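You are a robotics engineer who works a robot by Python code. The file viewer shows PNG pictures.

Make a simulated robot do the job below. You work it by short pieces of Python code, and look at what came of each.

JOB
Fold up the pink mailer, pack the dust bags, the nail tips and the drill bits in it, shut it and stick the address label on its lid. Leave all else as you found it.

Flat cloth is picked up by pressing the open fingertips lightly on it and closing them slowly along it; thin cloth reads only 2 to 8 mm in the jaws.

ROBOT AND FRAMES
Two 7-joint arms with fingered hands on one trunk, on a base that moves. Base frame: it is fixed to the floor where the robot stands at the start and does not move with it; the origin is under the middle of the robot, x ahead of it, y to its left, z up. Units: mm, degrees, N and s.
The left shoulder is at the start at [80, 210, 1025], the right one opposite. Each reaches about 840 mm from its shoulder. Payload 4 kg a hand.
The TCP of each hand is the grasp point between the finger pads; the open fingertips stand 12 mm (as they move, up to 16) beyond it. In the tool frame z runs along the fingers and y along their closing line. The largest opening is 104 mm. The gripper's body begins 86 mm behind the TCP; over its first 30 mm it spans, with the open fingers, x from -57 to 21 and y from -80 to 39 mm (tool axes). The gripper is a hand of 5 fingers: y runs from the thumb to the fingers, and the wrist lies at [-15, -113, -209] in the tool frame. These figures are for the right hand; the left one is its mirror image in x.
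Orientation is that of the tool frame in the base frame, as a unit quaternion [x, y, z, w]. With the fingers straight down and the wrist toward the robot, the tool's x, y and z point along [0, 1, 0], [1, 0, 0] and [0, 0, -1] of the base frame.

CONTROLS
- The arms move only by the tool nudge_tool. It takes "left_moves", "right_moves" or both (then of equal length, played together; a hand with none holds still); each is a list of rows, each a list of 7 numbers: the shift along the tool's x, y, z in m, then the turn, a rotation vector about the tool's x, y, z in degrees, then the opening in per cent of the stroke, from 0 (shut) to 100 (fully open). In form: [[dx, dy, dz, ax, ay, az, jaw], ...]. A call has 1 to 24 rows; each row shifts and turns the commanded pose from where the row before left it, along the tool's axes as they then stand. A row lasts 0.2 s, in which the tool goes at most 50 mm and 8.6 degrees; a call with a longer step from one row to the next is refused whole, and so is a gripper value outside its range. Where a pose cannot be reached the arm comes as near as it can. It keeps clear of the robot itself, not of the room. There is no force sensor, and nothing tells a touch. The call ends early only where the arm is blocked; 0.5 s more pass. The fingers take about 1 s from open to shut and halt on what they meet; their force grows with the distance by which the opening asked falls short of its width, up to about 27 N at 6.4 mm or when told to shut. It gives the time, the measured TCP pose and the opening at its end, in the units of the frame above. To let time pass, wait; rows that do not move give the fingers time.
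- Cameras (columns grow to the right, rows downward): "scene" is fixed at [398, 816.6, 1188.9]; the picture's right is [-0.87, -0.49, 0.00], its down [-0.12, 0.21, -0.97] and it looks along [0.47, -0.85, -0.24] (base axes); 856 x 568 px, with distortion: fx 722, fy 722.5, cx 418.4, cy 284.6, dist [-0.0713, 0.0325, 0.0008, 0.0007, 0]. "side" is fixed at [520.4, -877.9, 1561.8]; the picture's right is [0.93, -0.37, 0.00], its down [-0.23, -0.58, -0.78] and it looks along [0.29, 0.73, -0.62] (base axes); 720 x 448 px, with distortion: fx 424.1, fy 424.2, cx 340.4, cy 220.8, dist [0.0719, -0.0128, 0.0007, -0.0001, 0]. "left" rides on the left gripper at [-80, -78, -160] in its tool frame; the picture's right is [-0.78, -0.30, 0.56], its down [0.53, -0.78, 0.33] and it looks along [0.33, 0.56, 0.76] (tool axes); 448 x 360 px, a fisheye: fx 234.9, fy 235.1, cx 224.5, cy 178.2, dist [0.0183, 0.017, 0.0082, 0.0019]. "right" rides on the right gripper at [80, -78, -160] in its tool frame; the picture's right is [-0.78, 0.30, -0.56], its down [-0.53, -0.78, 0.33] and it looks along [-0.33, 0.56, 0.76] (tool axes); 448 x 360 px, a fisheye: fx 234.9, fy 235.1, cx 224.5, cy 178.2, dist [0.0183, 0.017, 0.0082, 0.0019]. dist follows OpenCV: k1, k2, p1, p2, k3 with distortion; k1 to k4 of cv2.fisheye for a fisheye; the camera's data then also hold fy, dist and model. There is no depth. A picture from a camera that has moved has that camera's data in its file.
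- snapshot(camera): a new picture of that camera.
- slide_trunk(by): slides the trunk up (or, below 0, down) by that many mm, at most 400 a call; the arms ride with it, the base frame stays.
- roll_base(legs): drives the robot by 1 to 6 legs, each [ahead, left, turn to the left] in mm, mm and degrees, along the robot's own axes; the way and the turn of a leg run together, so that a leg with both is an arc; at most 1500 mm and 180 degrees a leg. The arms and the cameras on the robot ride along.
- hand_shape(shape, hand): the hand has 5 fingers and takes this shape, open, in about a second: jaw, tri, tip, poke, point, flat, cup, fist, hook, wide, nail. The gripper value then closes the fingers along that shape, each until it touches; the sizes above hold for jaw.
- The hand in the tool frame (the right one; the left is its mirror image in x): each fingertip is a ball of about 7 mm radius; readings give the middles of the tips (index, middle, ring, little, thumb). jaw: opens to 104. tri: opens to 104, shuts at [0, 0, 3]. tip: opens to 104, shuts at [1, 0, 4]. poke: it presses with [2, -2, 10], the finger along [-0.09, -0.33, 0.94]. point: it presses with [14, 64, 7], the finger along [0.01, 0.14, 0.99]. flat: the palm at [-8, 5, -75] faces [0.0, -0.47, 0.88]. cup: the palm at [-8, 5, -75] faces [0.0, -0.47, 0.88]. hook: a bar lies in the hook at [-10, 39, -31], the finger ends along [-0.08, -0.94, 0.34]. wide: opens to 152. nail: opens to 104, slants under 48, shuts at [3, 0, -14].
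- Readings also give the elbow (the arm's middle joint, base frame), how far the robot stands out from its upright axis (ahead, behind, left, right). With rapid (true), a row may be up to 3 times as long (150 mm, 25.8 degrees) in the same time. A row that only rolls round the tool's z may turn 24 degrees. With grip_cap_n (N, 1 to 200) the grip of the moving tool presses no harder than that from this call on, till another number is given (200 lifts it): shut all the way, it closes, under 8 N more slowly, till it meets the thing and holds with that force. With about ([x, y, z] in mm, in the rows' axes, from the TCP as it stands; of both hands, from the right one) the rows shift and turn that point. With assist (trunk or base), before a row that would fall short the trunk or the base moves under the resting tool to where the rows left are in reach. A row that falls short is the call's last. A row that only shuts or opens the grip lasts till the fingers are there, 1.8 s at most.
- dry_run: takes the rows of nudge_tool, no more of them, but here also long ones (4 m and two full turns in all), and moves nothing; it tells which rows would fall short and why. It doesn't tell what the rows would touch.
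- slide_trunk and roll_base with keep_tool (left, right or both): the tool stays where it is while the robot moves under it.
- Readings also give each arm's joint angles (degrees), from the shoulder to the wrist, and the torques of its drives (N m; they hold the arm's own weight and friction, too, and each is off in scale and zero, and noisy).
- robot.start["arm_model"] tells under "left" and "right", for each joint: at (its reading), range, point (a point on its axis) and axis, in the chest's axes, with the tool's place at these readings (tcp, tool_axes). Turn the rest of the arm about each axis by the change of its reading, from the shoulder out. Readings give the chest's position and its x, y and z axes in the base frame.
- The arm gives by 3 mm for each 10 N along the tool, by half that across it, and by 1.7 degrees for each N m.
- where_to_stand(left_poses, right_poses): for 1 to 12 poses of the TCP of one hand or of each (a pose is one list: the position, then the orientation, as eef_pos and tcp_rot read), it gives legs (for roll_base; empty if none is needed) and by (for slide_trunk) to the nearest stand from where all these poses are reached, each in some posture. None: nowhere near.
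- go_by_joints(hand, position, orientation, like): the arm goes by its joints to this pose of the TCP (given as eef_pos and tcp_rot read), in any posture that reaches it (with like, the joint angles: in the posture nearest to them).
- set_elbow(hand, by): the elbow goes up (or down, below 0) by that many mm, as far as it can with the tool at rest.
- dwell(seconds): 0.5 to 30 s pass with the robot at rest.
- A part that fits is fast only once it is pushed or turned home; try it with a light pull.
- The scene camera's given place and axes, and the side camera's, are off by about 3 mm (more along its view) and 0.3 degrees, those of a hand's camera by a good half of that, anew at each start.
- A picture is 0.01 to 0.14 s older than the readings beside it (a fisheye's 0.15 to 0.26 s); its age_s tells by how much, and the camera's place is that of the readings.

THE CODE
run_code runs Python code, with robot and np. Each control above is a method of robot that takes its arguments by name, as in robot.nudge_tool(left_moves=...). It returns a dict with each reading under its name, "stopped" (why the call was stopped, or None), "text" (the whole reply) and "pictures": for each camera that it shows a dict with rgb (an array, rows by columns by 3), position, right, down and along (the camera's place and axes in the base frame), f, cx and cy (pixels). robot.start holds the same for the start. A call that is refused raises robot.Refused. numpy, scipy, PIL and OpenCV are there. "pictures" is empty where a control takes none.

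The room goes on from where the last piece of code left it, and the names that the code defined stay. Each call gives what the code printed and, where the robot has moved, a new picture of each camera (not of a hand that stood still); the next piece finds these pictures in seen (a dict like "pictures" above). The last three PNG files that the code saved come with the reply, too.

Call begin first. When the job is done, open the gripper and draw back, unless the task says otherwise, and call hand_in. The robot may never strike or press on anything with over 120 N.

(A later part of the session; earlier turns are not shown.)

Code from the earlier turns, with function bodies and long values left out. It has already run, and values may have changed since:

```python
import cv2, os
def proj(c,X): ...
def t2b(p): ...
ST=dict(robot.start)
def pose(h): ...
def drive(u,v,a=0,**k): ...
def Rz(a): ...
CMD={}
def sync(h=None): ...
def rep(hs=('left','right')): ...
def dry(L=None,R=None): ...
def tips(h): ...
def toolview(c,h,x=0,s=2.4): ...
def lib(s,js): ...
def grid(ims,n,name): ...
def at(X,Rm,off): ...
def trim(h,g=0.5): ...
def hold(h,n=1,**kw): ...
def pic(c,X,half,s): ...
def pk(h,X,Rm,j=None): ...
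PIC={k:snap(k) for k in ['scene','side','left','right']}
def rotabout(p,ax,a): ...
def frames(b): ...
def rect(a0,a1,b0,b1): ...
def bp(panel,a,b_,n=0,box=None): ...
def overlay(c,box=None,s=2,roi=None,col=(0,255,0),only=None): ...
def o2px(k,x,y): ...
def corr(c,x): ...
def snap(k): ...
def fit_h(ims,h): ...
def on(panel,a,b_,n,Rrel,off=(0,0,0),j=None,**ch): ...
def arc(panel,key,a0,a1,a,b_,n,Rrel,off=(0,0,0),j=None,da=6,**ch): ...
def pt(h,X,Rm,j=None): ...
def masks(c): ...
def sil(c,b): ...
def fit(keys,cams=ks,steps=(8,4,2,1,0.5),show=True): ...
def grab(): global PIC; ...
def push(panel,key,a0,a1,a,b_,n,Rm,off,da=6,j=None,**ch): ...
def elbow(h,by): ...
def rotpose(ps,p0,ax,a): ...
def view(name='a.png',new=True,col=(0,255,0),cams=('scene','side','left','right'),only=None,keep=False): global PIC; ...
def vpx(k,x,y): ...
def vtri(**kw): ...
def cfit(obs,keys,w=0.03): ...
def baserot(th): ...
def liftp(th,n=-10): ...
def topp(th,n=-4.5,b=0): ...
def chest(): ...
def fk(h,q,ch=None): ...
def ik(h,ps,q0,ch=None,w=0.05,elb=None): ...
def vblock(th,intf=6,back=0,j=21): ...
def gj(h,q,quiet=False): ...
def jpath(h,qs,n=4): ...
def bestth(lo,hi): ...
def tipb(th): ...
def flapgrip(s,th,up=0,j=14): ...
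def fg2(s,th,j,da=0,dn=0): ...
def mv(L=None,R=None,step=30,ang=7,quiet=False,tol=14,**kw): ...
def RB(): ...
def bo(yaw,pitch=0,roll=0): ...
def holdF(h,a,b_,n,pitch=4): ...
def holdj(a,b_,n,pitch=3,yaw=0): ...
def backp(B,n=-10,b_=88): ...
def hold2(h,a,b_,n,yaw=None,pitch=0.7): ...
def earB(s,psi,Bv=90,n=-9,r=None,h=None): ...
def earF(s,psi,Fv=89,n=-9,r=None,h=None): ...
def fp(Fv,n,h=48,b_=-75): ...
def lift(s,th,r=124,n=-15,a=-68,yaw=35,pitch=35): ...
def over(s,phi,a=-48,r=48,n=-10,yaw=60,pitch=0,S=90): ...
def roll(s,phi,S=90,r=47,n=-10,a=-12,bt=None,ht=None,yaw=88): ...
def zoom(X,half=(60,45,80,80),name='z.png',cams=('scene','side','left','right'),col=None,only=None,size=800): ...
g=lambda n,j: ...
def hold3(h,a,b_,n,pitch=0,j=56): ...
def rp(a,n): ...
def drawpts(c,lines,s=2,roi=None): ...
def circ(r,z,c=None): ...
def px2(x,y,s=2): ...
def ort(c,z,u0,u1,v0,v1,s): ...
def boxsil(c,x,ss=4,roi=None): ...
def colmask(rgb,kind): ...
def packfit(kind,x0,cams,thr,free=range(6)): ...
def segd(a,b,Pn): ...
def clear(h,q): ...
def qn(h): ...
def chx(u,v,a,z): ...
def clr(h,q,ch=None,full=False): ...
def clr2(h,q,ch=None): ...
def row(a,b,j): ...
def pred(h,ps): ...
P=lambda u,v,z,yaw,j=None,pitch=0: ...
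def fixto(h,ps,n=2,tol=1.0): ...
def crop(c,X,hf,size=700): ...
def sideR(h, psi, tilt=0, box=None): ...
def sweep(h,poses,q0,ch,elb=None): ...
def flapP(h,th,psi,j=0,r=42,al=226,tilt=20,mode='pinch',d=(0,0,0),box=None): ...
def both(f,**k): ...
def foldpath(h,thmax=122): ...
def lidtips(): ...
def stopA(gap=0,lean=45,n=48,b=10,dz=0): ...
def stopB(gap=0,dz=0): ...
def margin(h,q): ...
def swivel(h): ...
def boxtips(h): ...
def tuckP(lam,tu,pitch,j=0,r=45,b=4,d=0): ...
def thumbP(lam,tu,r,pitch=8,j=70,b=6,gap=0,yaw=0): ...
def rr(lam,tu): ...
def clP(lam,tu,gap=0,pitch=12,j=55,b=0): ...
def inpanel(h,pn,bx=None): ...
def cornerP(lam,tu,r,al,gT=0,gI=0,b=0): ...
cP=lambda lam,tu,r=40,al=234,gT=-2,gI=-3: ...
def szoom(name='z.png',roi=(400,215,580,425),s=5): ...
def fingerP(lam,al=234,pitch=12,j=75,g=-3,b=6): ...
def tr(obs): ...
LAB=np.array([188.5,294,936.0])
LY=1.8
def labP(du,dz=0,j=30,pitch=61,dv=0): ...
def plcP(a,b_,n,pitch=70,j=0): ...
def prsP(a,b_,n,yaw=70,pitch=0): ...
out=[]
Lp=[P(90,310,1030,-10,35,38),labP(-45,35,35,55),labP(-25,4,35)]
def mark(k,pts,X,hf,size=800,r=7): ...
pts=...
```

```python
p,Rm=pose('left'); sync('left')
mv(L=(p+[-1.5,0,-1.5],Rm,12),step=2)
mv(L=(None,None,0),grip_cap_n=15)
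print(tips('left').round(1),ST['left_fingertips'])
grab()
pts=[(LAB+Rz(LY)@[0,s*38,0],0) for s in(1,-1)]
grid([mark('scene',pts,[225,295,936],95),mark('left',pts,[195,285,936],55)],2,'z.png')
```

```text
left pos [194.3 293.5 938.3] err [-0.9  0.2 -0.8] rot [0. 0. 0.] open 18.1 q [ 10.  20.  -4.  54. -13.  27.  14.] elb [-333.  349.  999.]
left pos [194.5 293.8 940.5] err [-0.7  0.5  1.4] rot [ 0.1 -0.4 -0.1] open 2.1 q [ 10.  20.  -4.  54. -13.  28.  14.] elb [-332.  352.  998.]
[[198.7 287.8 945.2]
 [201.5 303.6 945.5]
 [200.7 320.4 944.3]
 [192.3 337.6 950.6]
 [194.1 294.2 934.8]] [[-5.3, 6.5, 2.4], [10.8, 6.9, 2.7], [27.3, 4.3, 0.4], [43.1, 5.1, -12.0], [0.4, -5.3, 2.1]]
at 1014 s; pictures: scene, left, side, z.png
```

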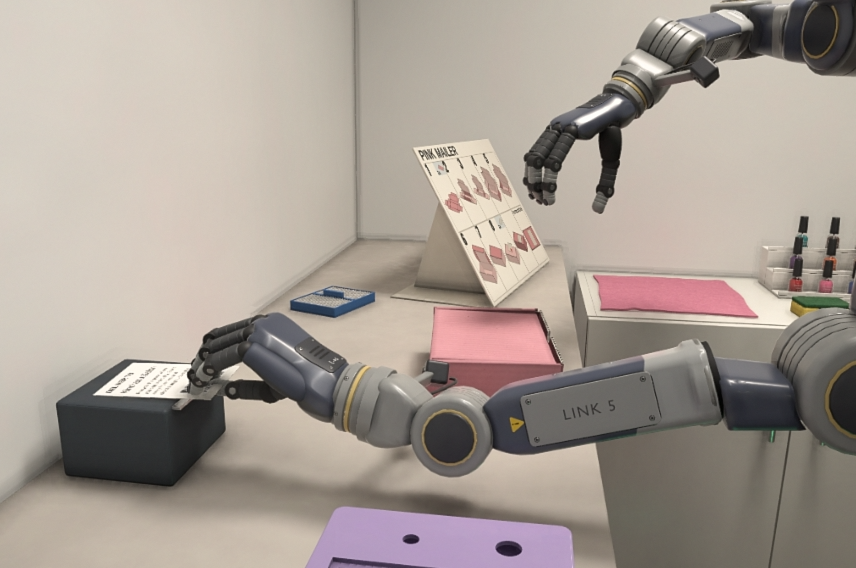

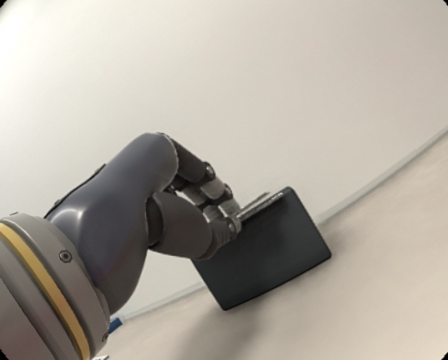

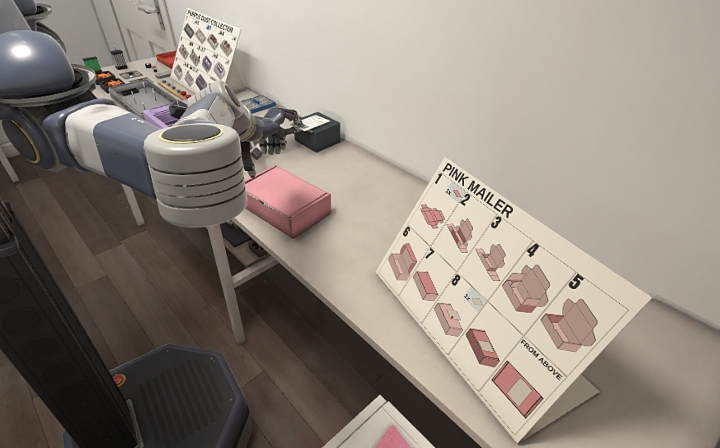

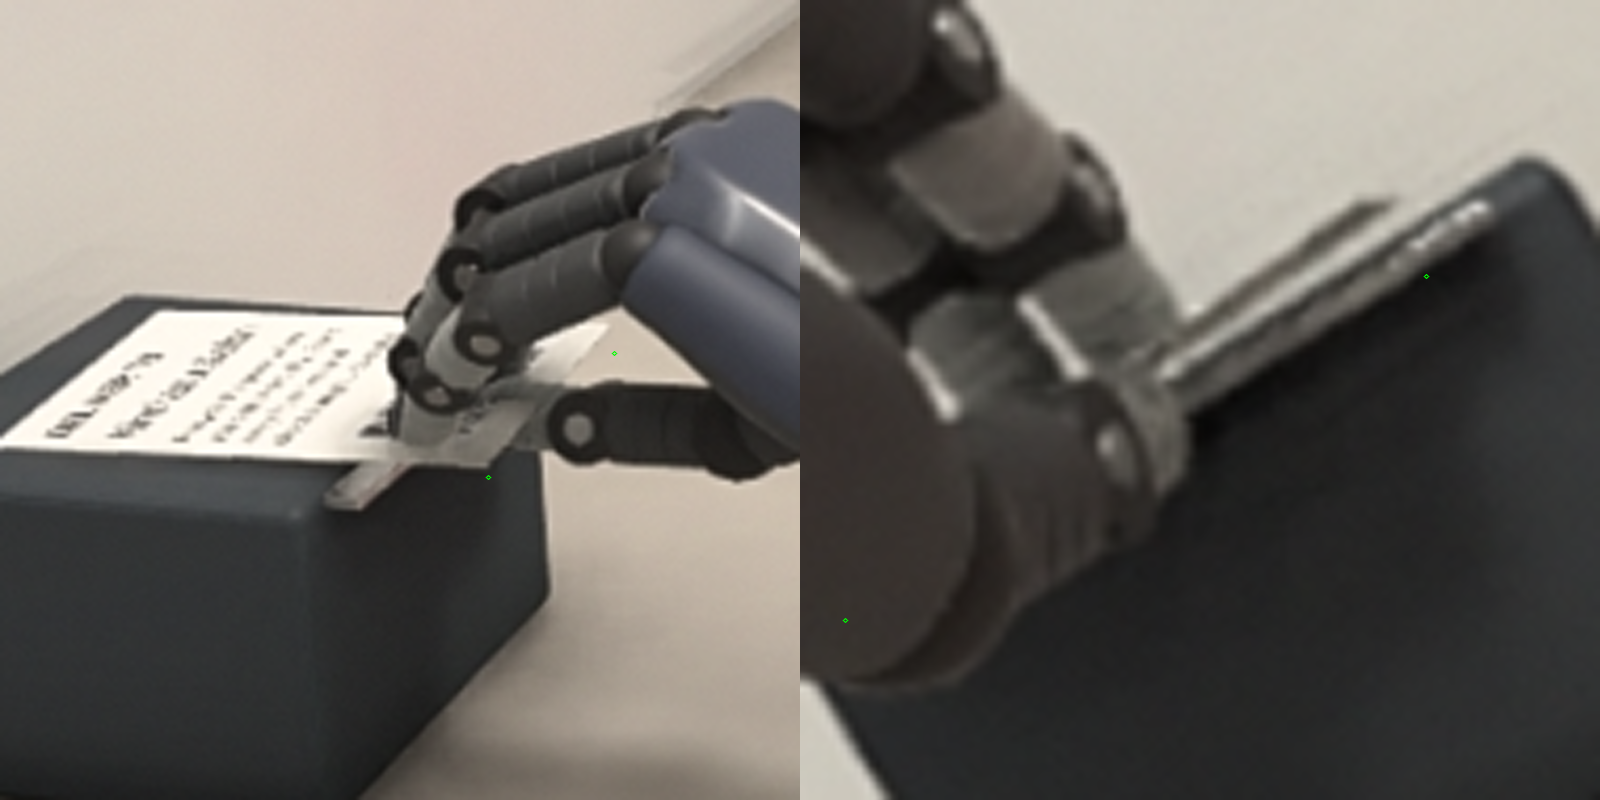

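```python
grab(); zoom(LAB+[45,0,0],half=(70,60,110,110),name='z.png',col=None)
print(CMD['left'][0], labP(11,0,0,63)[0], pose('left')[0]); print(tips('left').round(1)); print(ST['left_opening'])
Rm=pose('left')[1]; X=pose('left')[0]+Rm@[2,-0.5,3.4]; print('pinch',X, Rz(-LY)@(X-LAB))
```

```text
[195.2 293.3 939.1] [196.4 292.8 938. ] [194.5 293.8 940.5]
[[198.7 287.8 945.2]
 [201.5 303.6 945.5]
 [200.7 320.4 944.3]
 [192.3 337.6 950.6]
 [194.1 294.2 934.8]]
2.1
pinch [197.6 295.3 938.5] [9.1 1.  2.5]
at 1014 s; pictures: z.png
```

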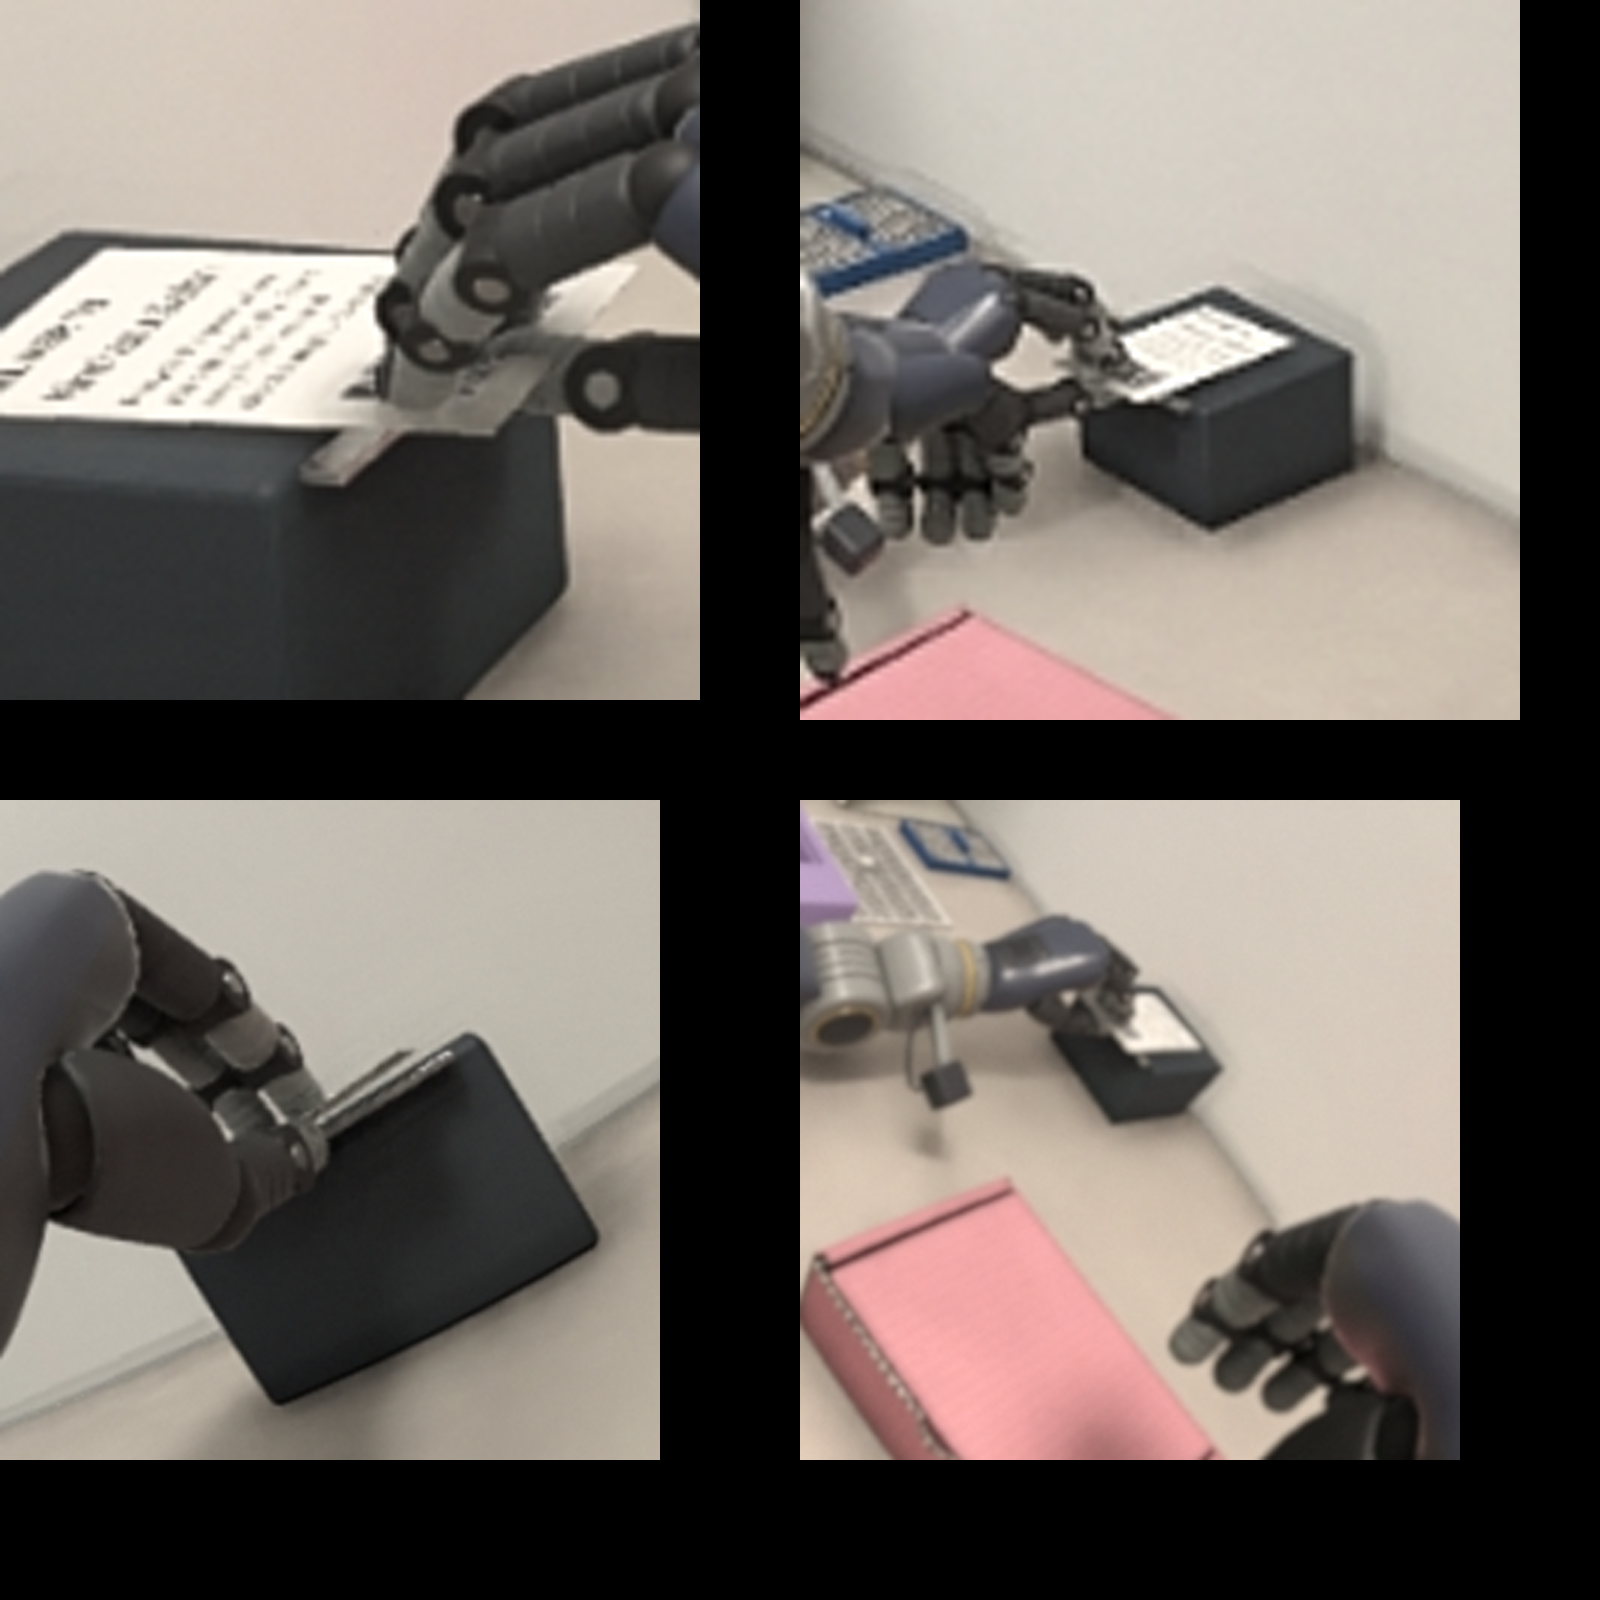

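```python
p0,R0=CMD['left']
d=Rz(LY)@np.array([-25,0,6.])
dry(L=[(p0+d,R0,0),(p0+Rz(LY)@np.array([-60,0,50.]),R0,0),(p0+Rz(LY)@np.array([-110,0,90.]),R0,0)])
mv(L=(p0+d,R0,0),step=4)
grab(); zoom(LAB+[30,0,5],half=(80,60,110,110),name='z.png',col=None)
```

```text
every row is in reach
left fingertips at the last pose, as now bent (base frame): [[772.0, 313.0, 1033.0], [769.0, 329.0, 1033.0], [761.0, 345.0, 1032.0], [748.0, 357.0, 1038.0], [765.0, 317.0, 1023.0]]
left pos [169.8 294.6 945.1] err [-0.4  2.1  0. ] rot [ 0.2 -0.2  0.1] open 1.7 q [ 11.  14.  -5.  62. -14.  25.  15.] elb [-360.  351.  994.]
at 1016 s; pictures: scene, left, side, z.png
```

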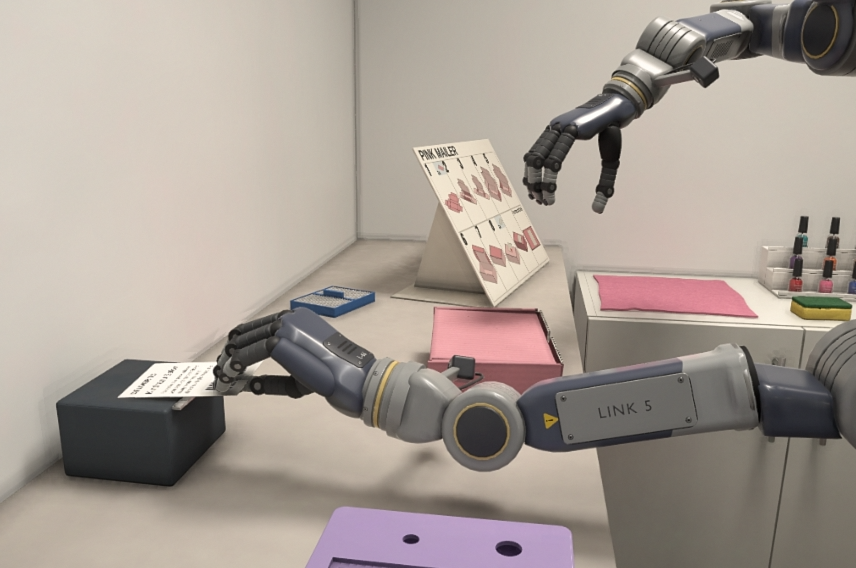

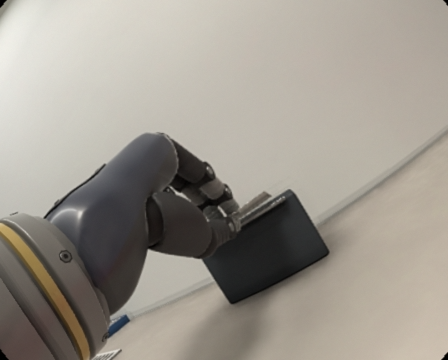

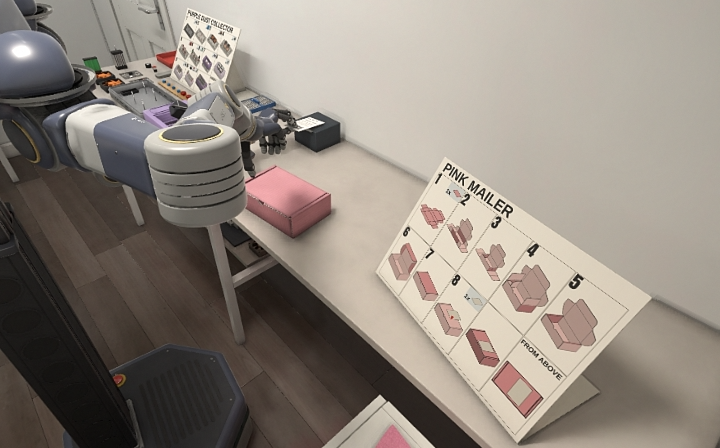

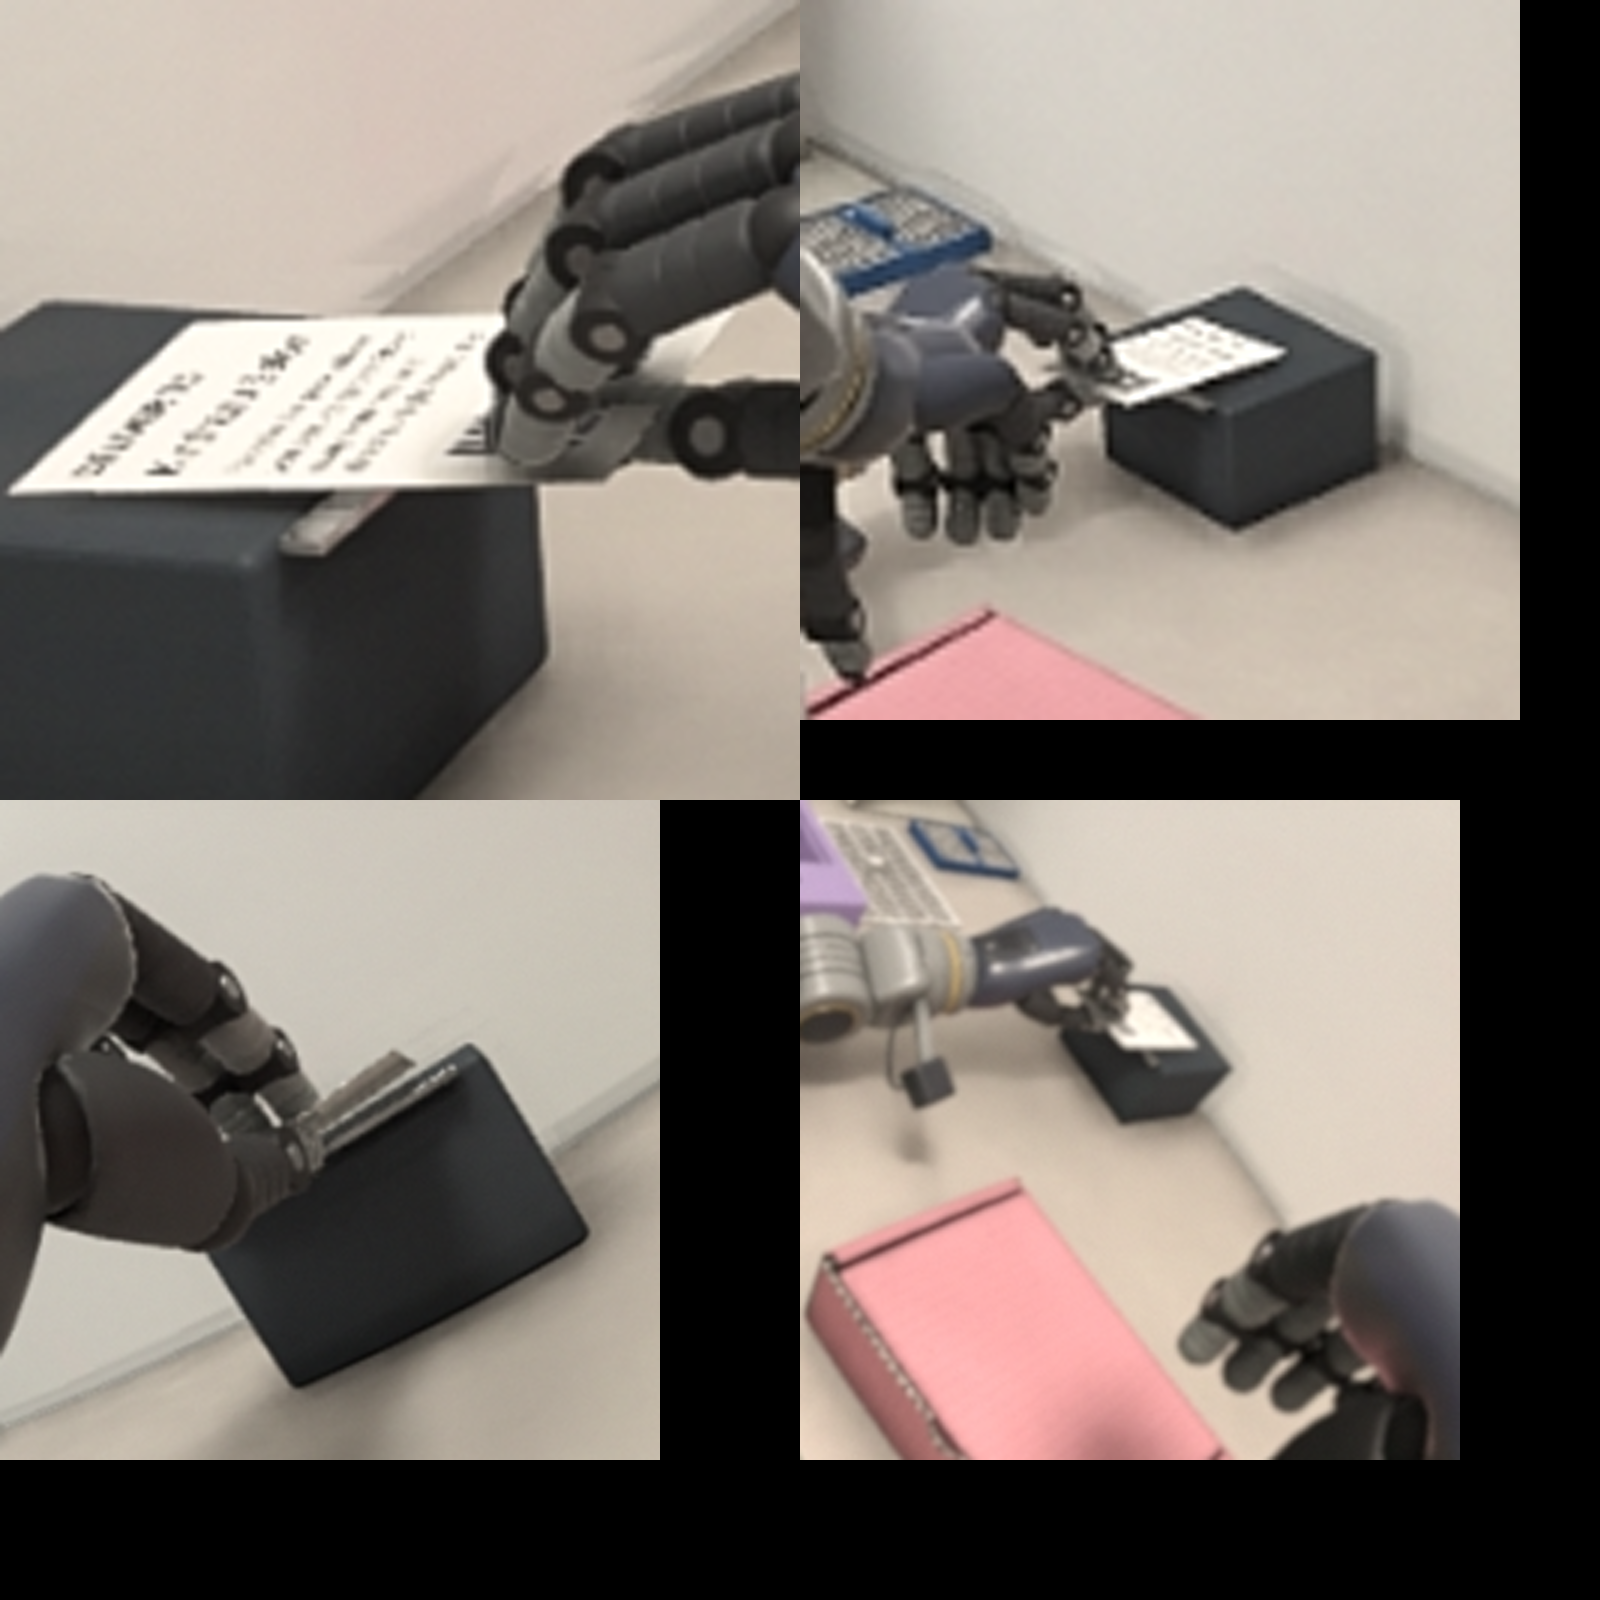

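```python
p0,R0=CMD['left']
mv(L=(p0+[0,0,20],R0,0),step=4)
grab(); zoom(LAB+[30,0,20],half=(80,60,110,110),name='z.png',col=None)
```

```text
left pos [170.5 291.3 964.4] err [ 0.3 -1.2 -0.7] rot [ 0.1  0.1 -0. ] open 1.7 q [ 12.  14.  -6.  66. -16.  21.  17.] elb [-363.  351.  991.]
at 1017 s; pictures: scene, left, side, z.png
```

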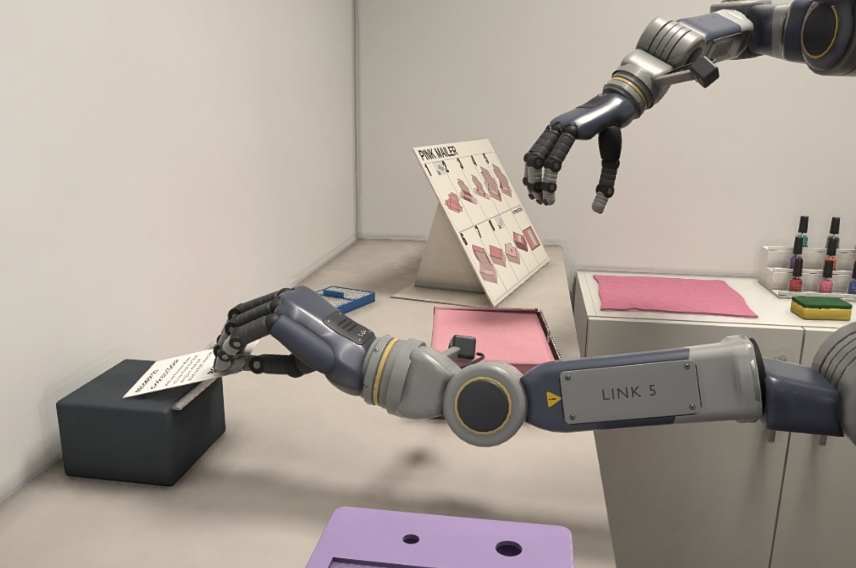

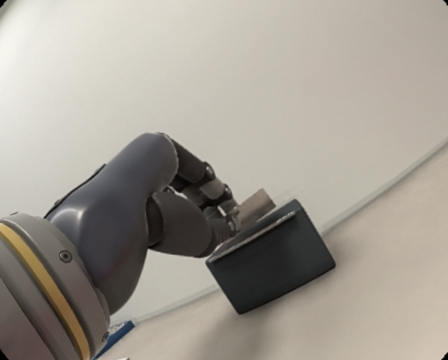

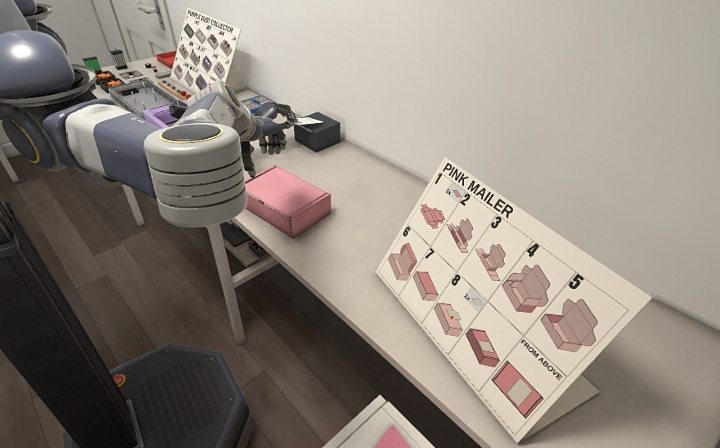

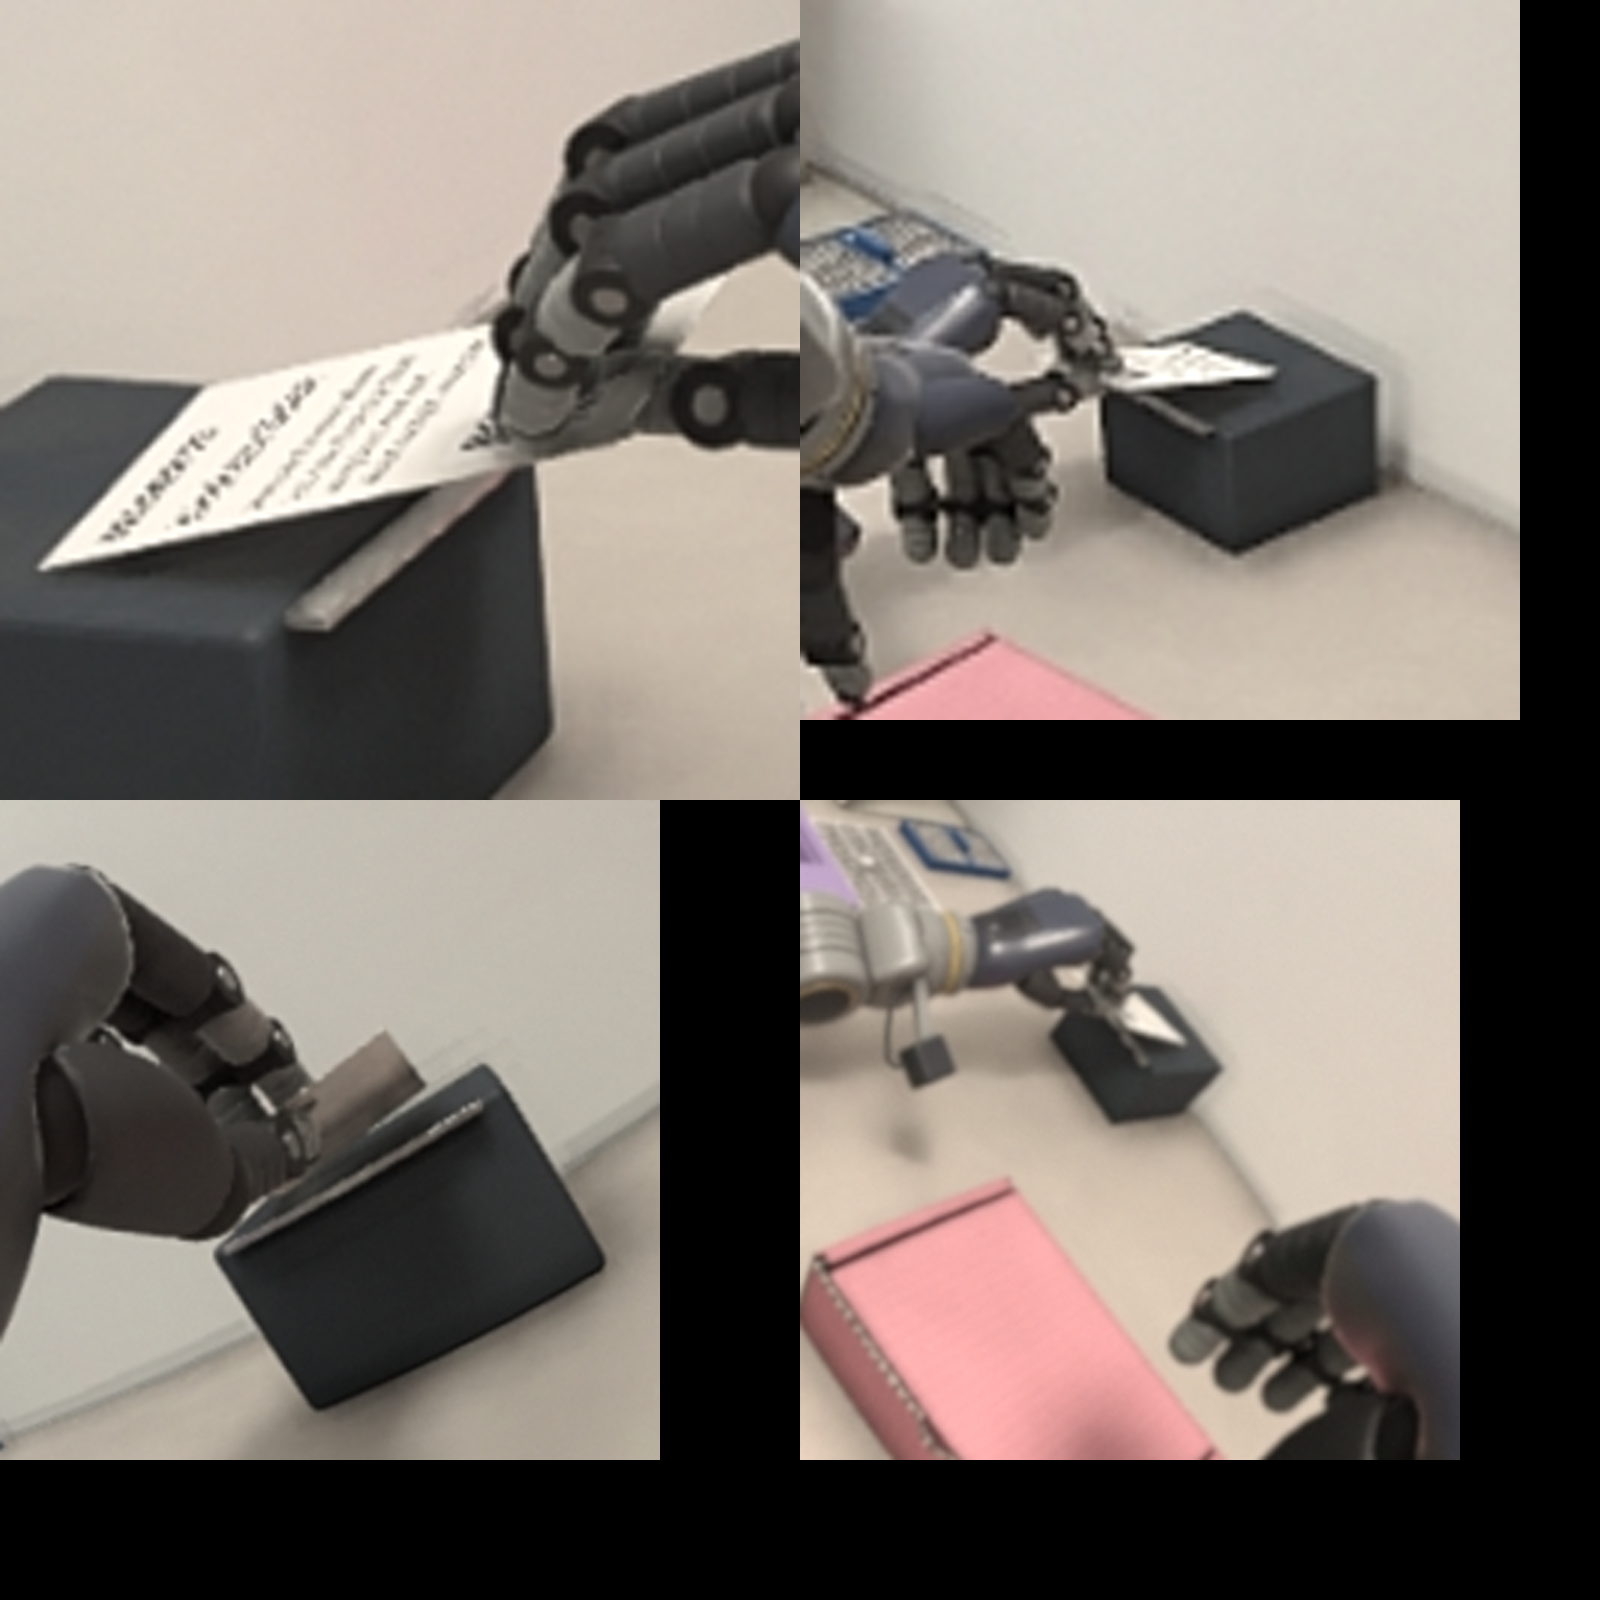

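```python
p0,R0=CMD['left']
mv(L=(p0+[0,0,20],R0,0),step=4)
grab(); zoom(LAB+[30,0,30],half=(80,60,110,110),name='z.png',col=None); print(tips('left').round(1))
```

```text
left pos [171.3 291.2 984.4] err [ 1.1 -1.3 -0.7] rot [ 0.1 -0.   0.2] open 1.5 q [ 13.  13.  -8.  71. -18.  17.  20.] elb [-368.  355.  991.]
[[176.3 283.2 990.5]
 [177.5 301.3 987.5]
 [176.1 318.  986.4]
 [169.  335.  994.4]
 [171.4 290.2 980.4]]
at 1019 s; pictures: scene, left, side, z.png
```

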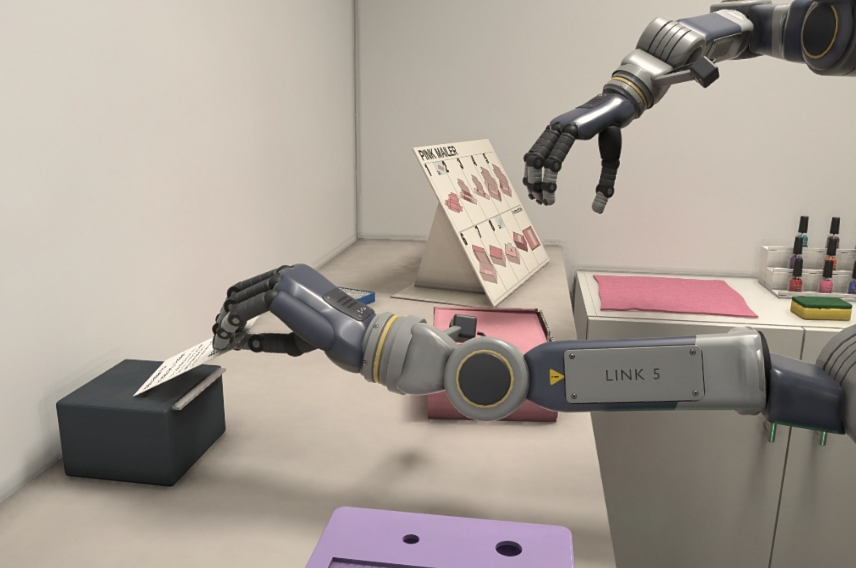

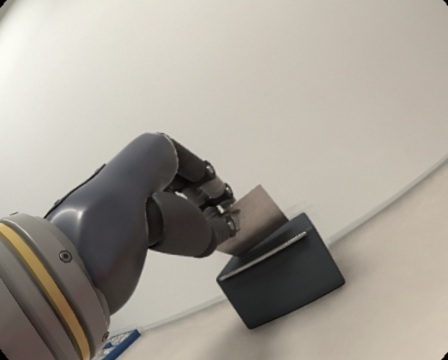

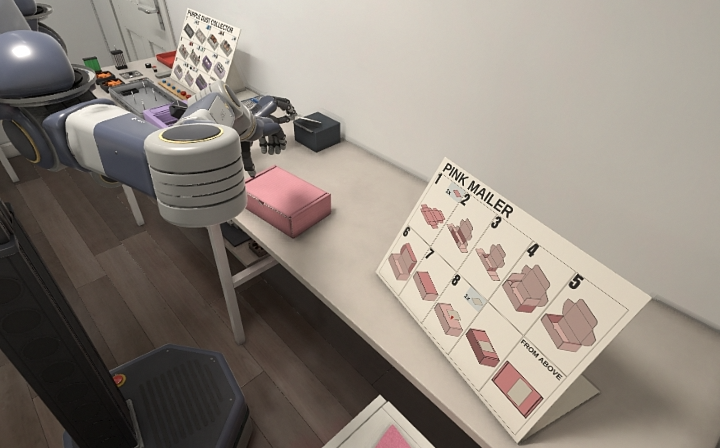

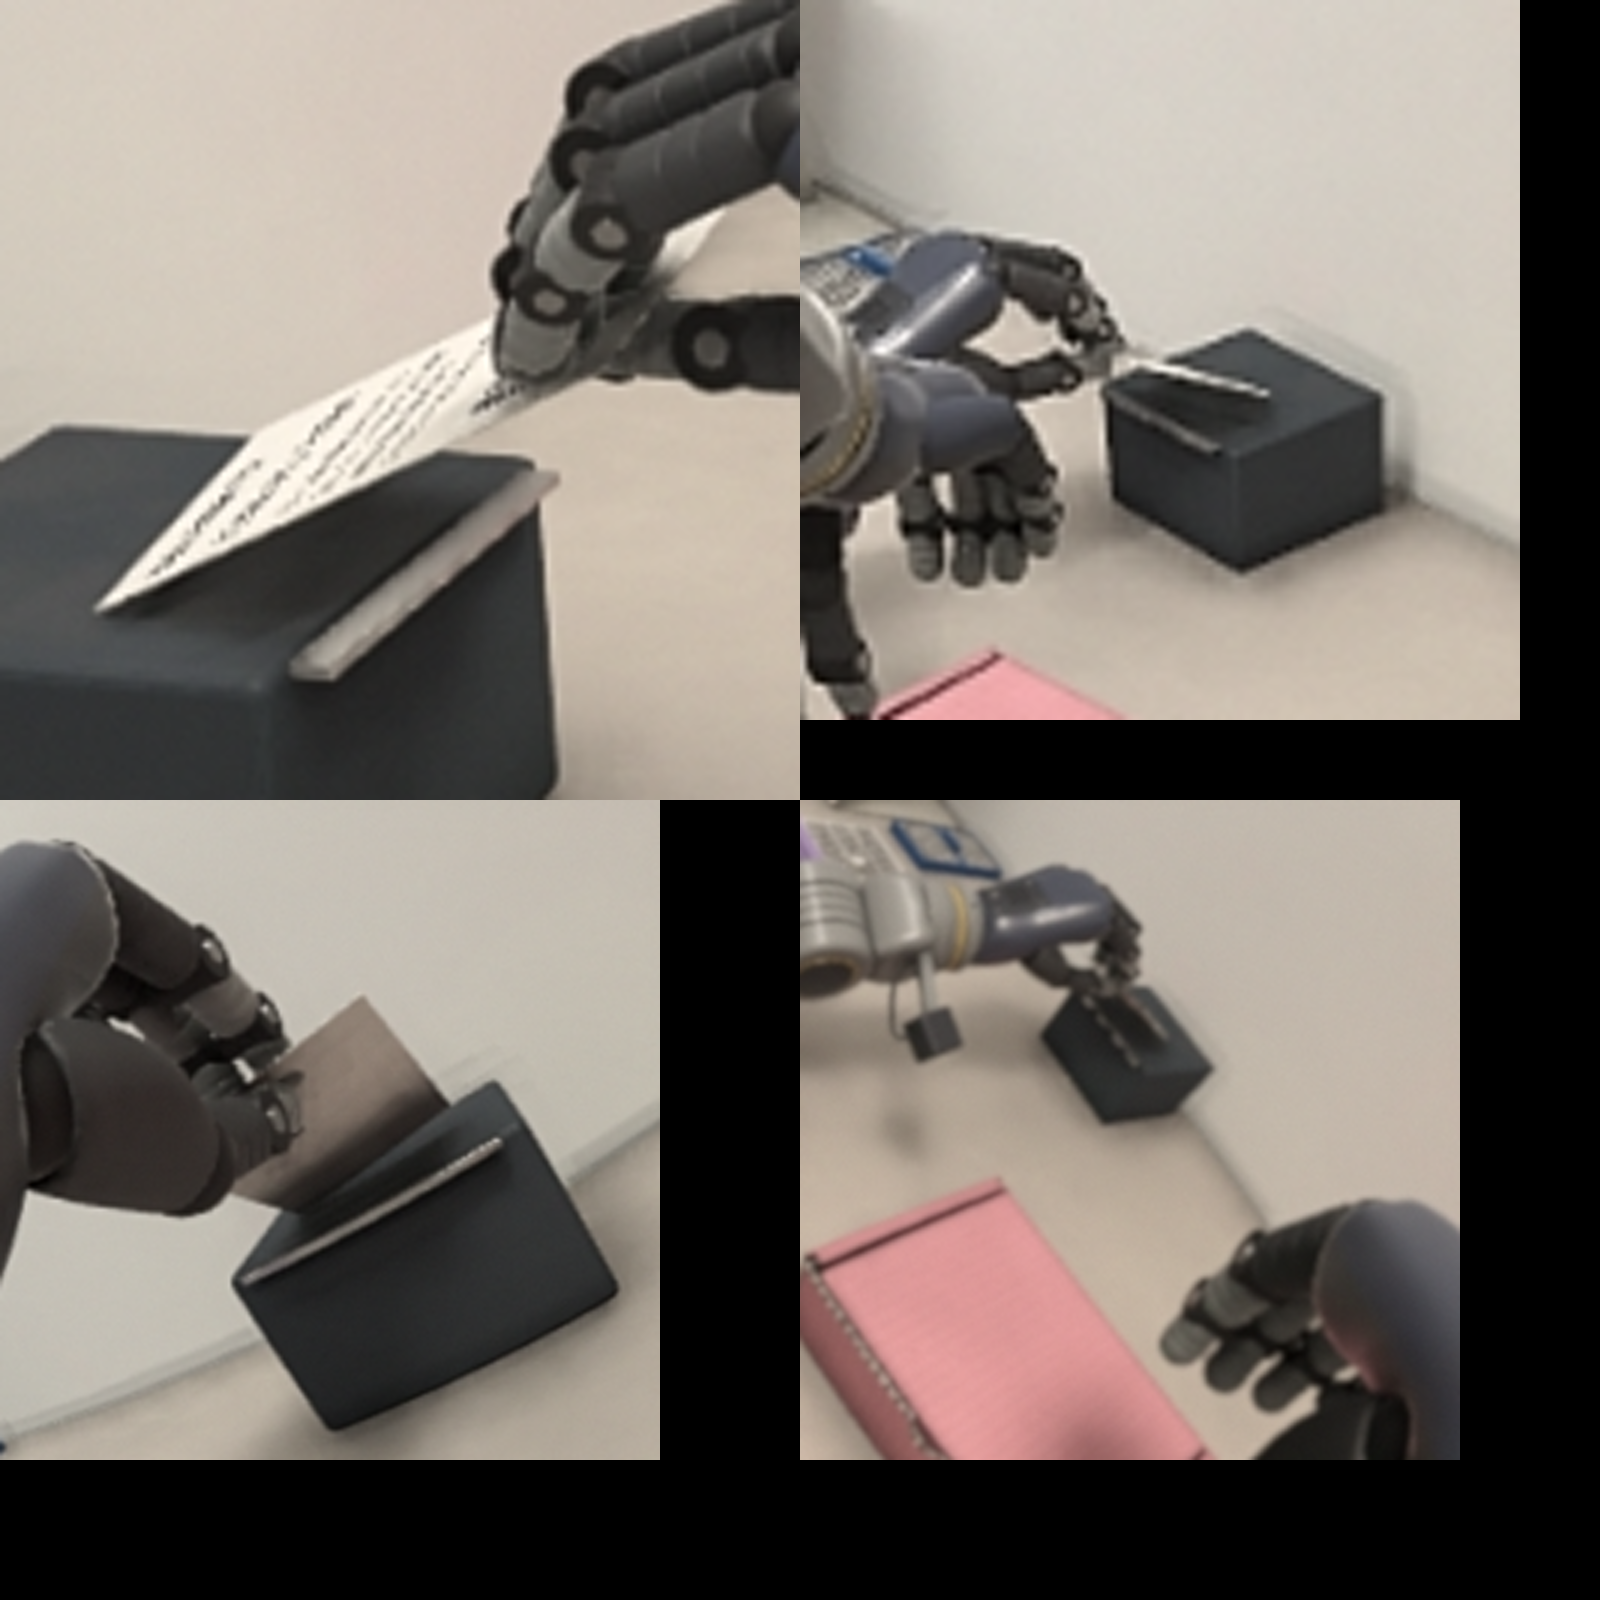

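```python
p0,R0=CMD['left']
mv(L=(p0+[0,0,15],R0,0),step=4)
grab(); zoom(LAB+[30,0,35],half=(80,60,110,110),name='z.png',col=None); print(tips('left').round(1))
```

```text
left pos [ 170.   292.3 1000.5] err [-0.2 -0.2  0.4] rot [ 0.1 -0.   0.2] open 1.4 q [ 15.  13. -10.  74. -20.  14.  22.] elb [-367.  359.  992.]
[[ 175.   284.3 1006.6]
 [ 176.2  302.4 1003.6]
 [ 174.8  319.1 1002.5]
 [ 167.7  336.1 1010.5]
 [ 169.6  291.6  996.2]]
at 1020 s; pictures: scene, left, side, z.png
```

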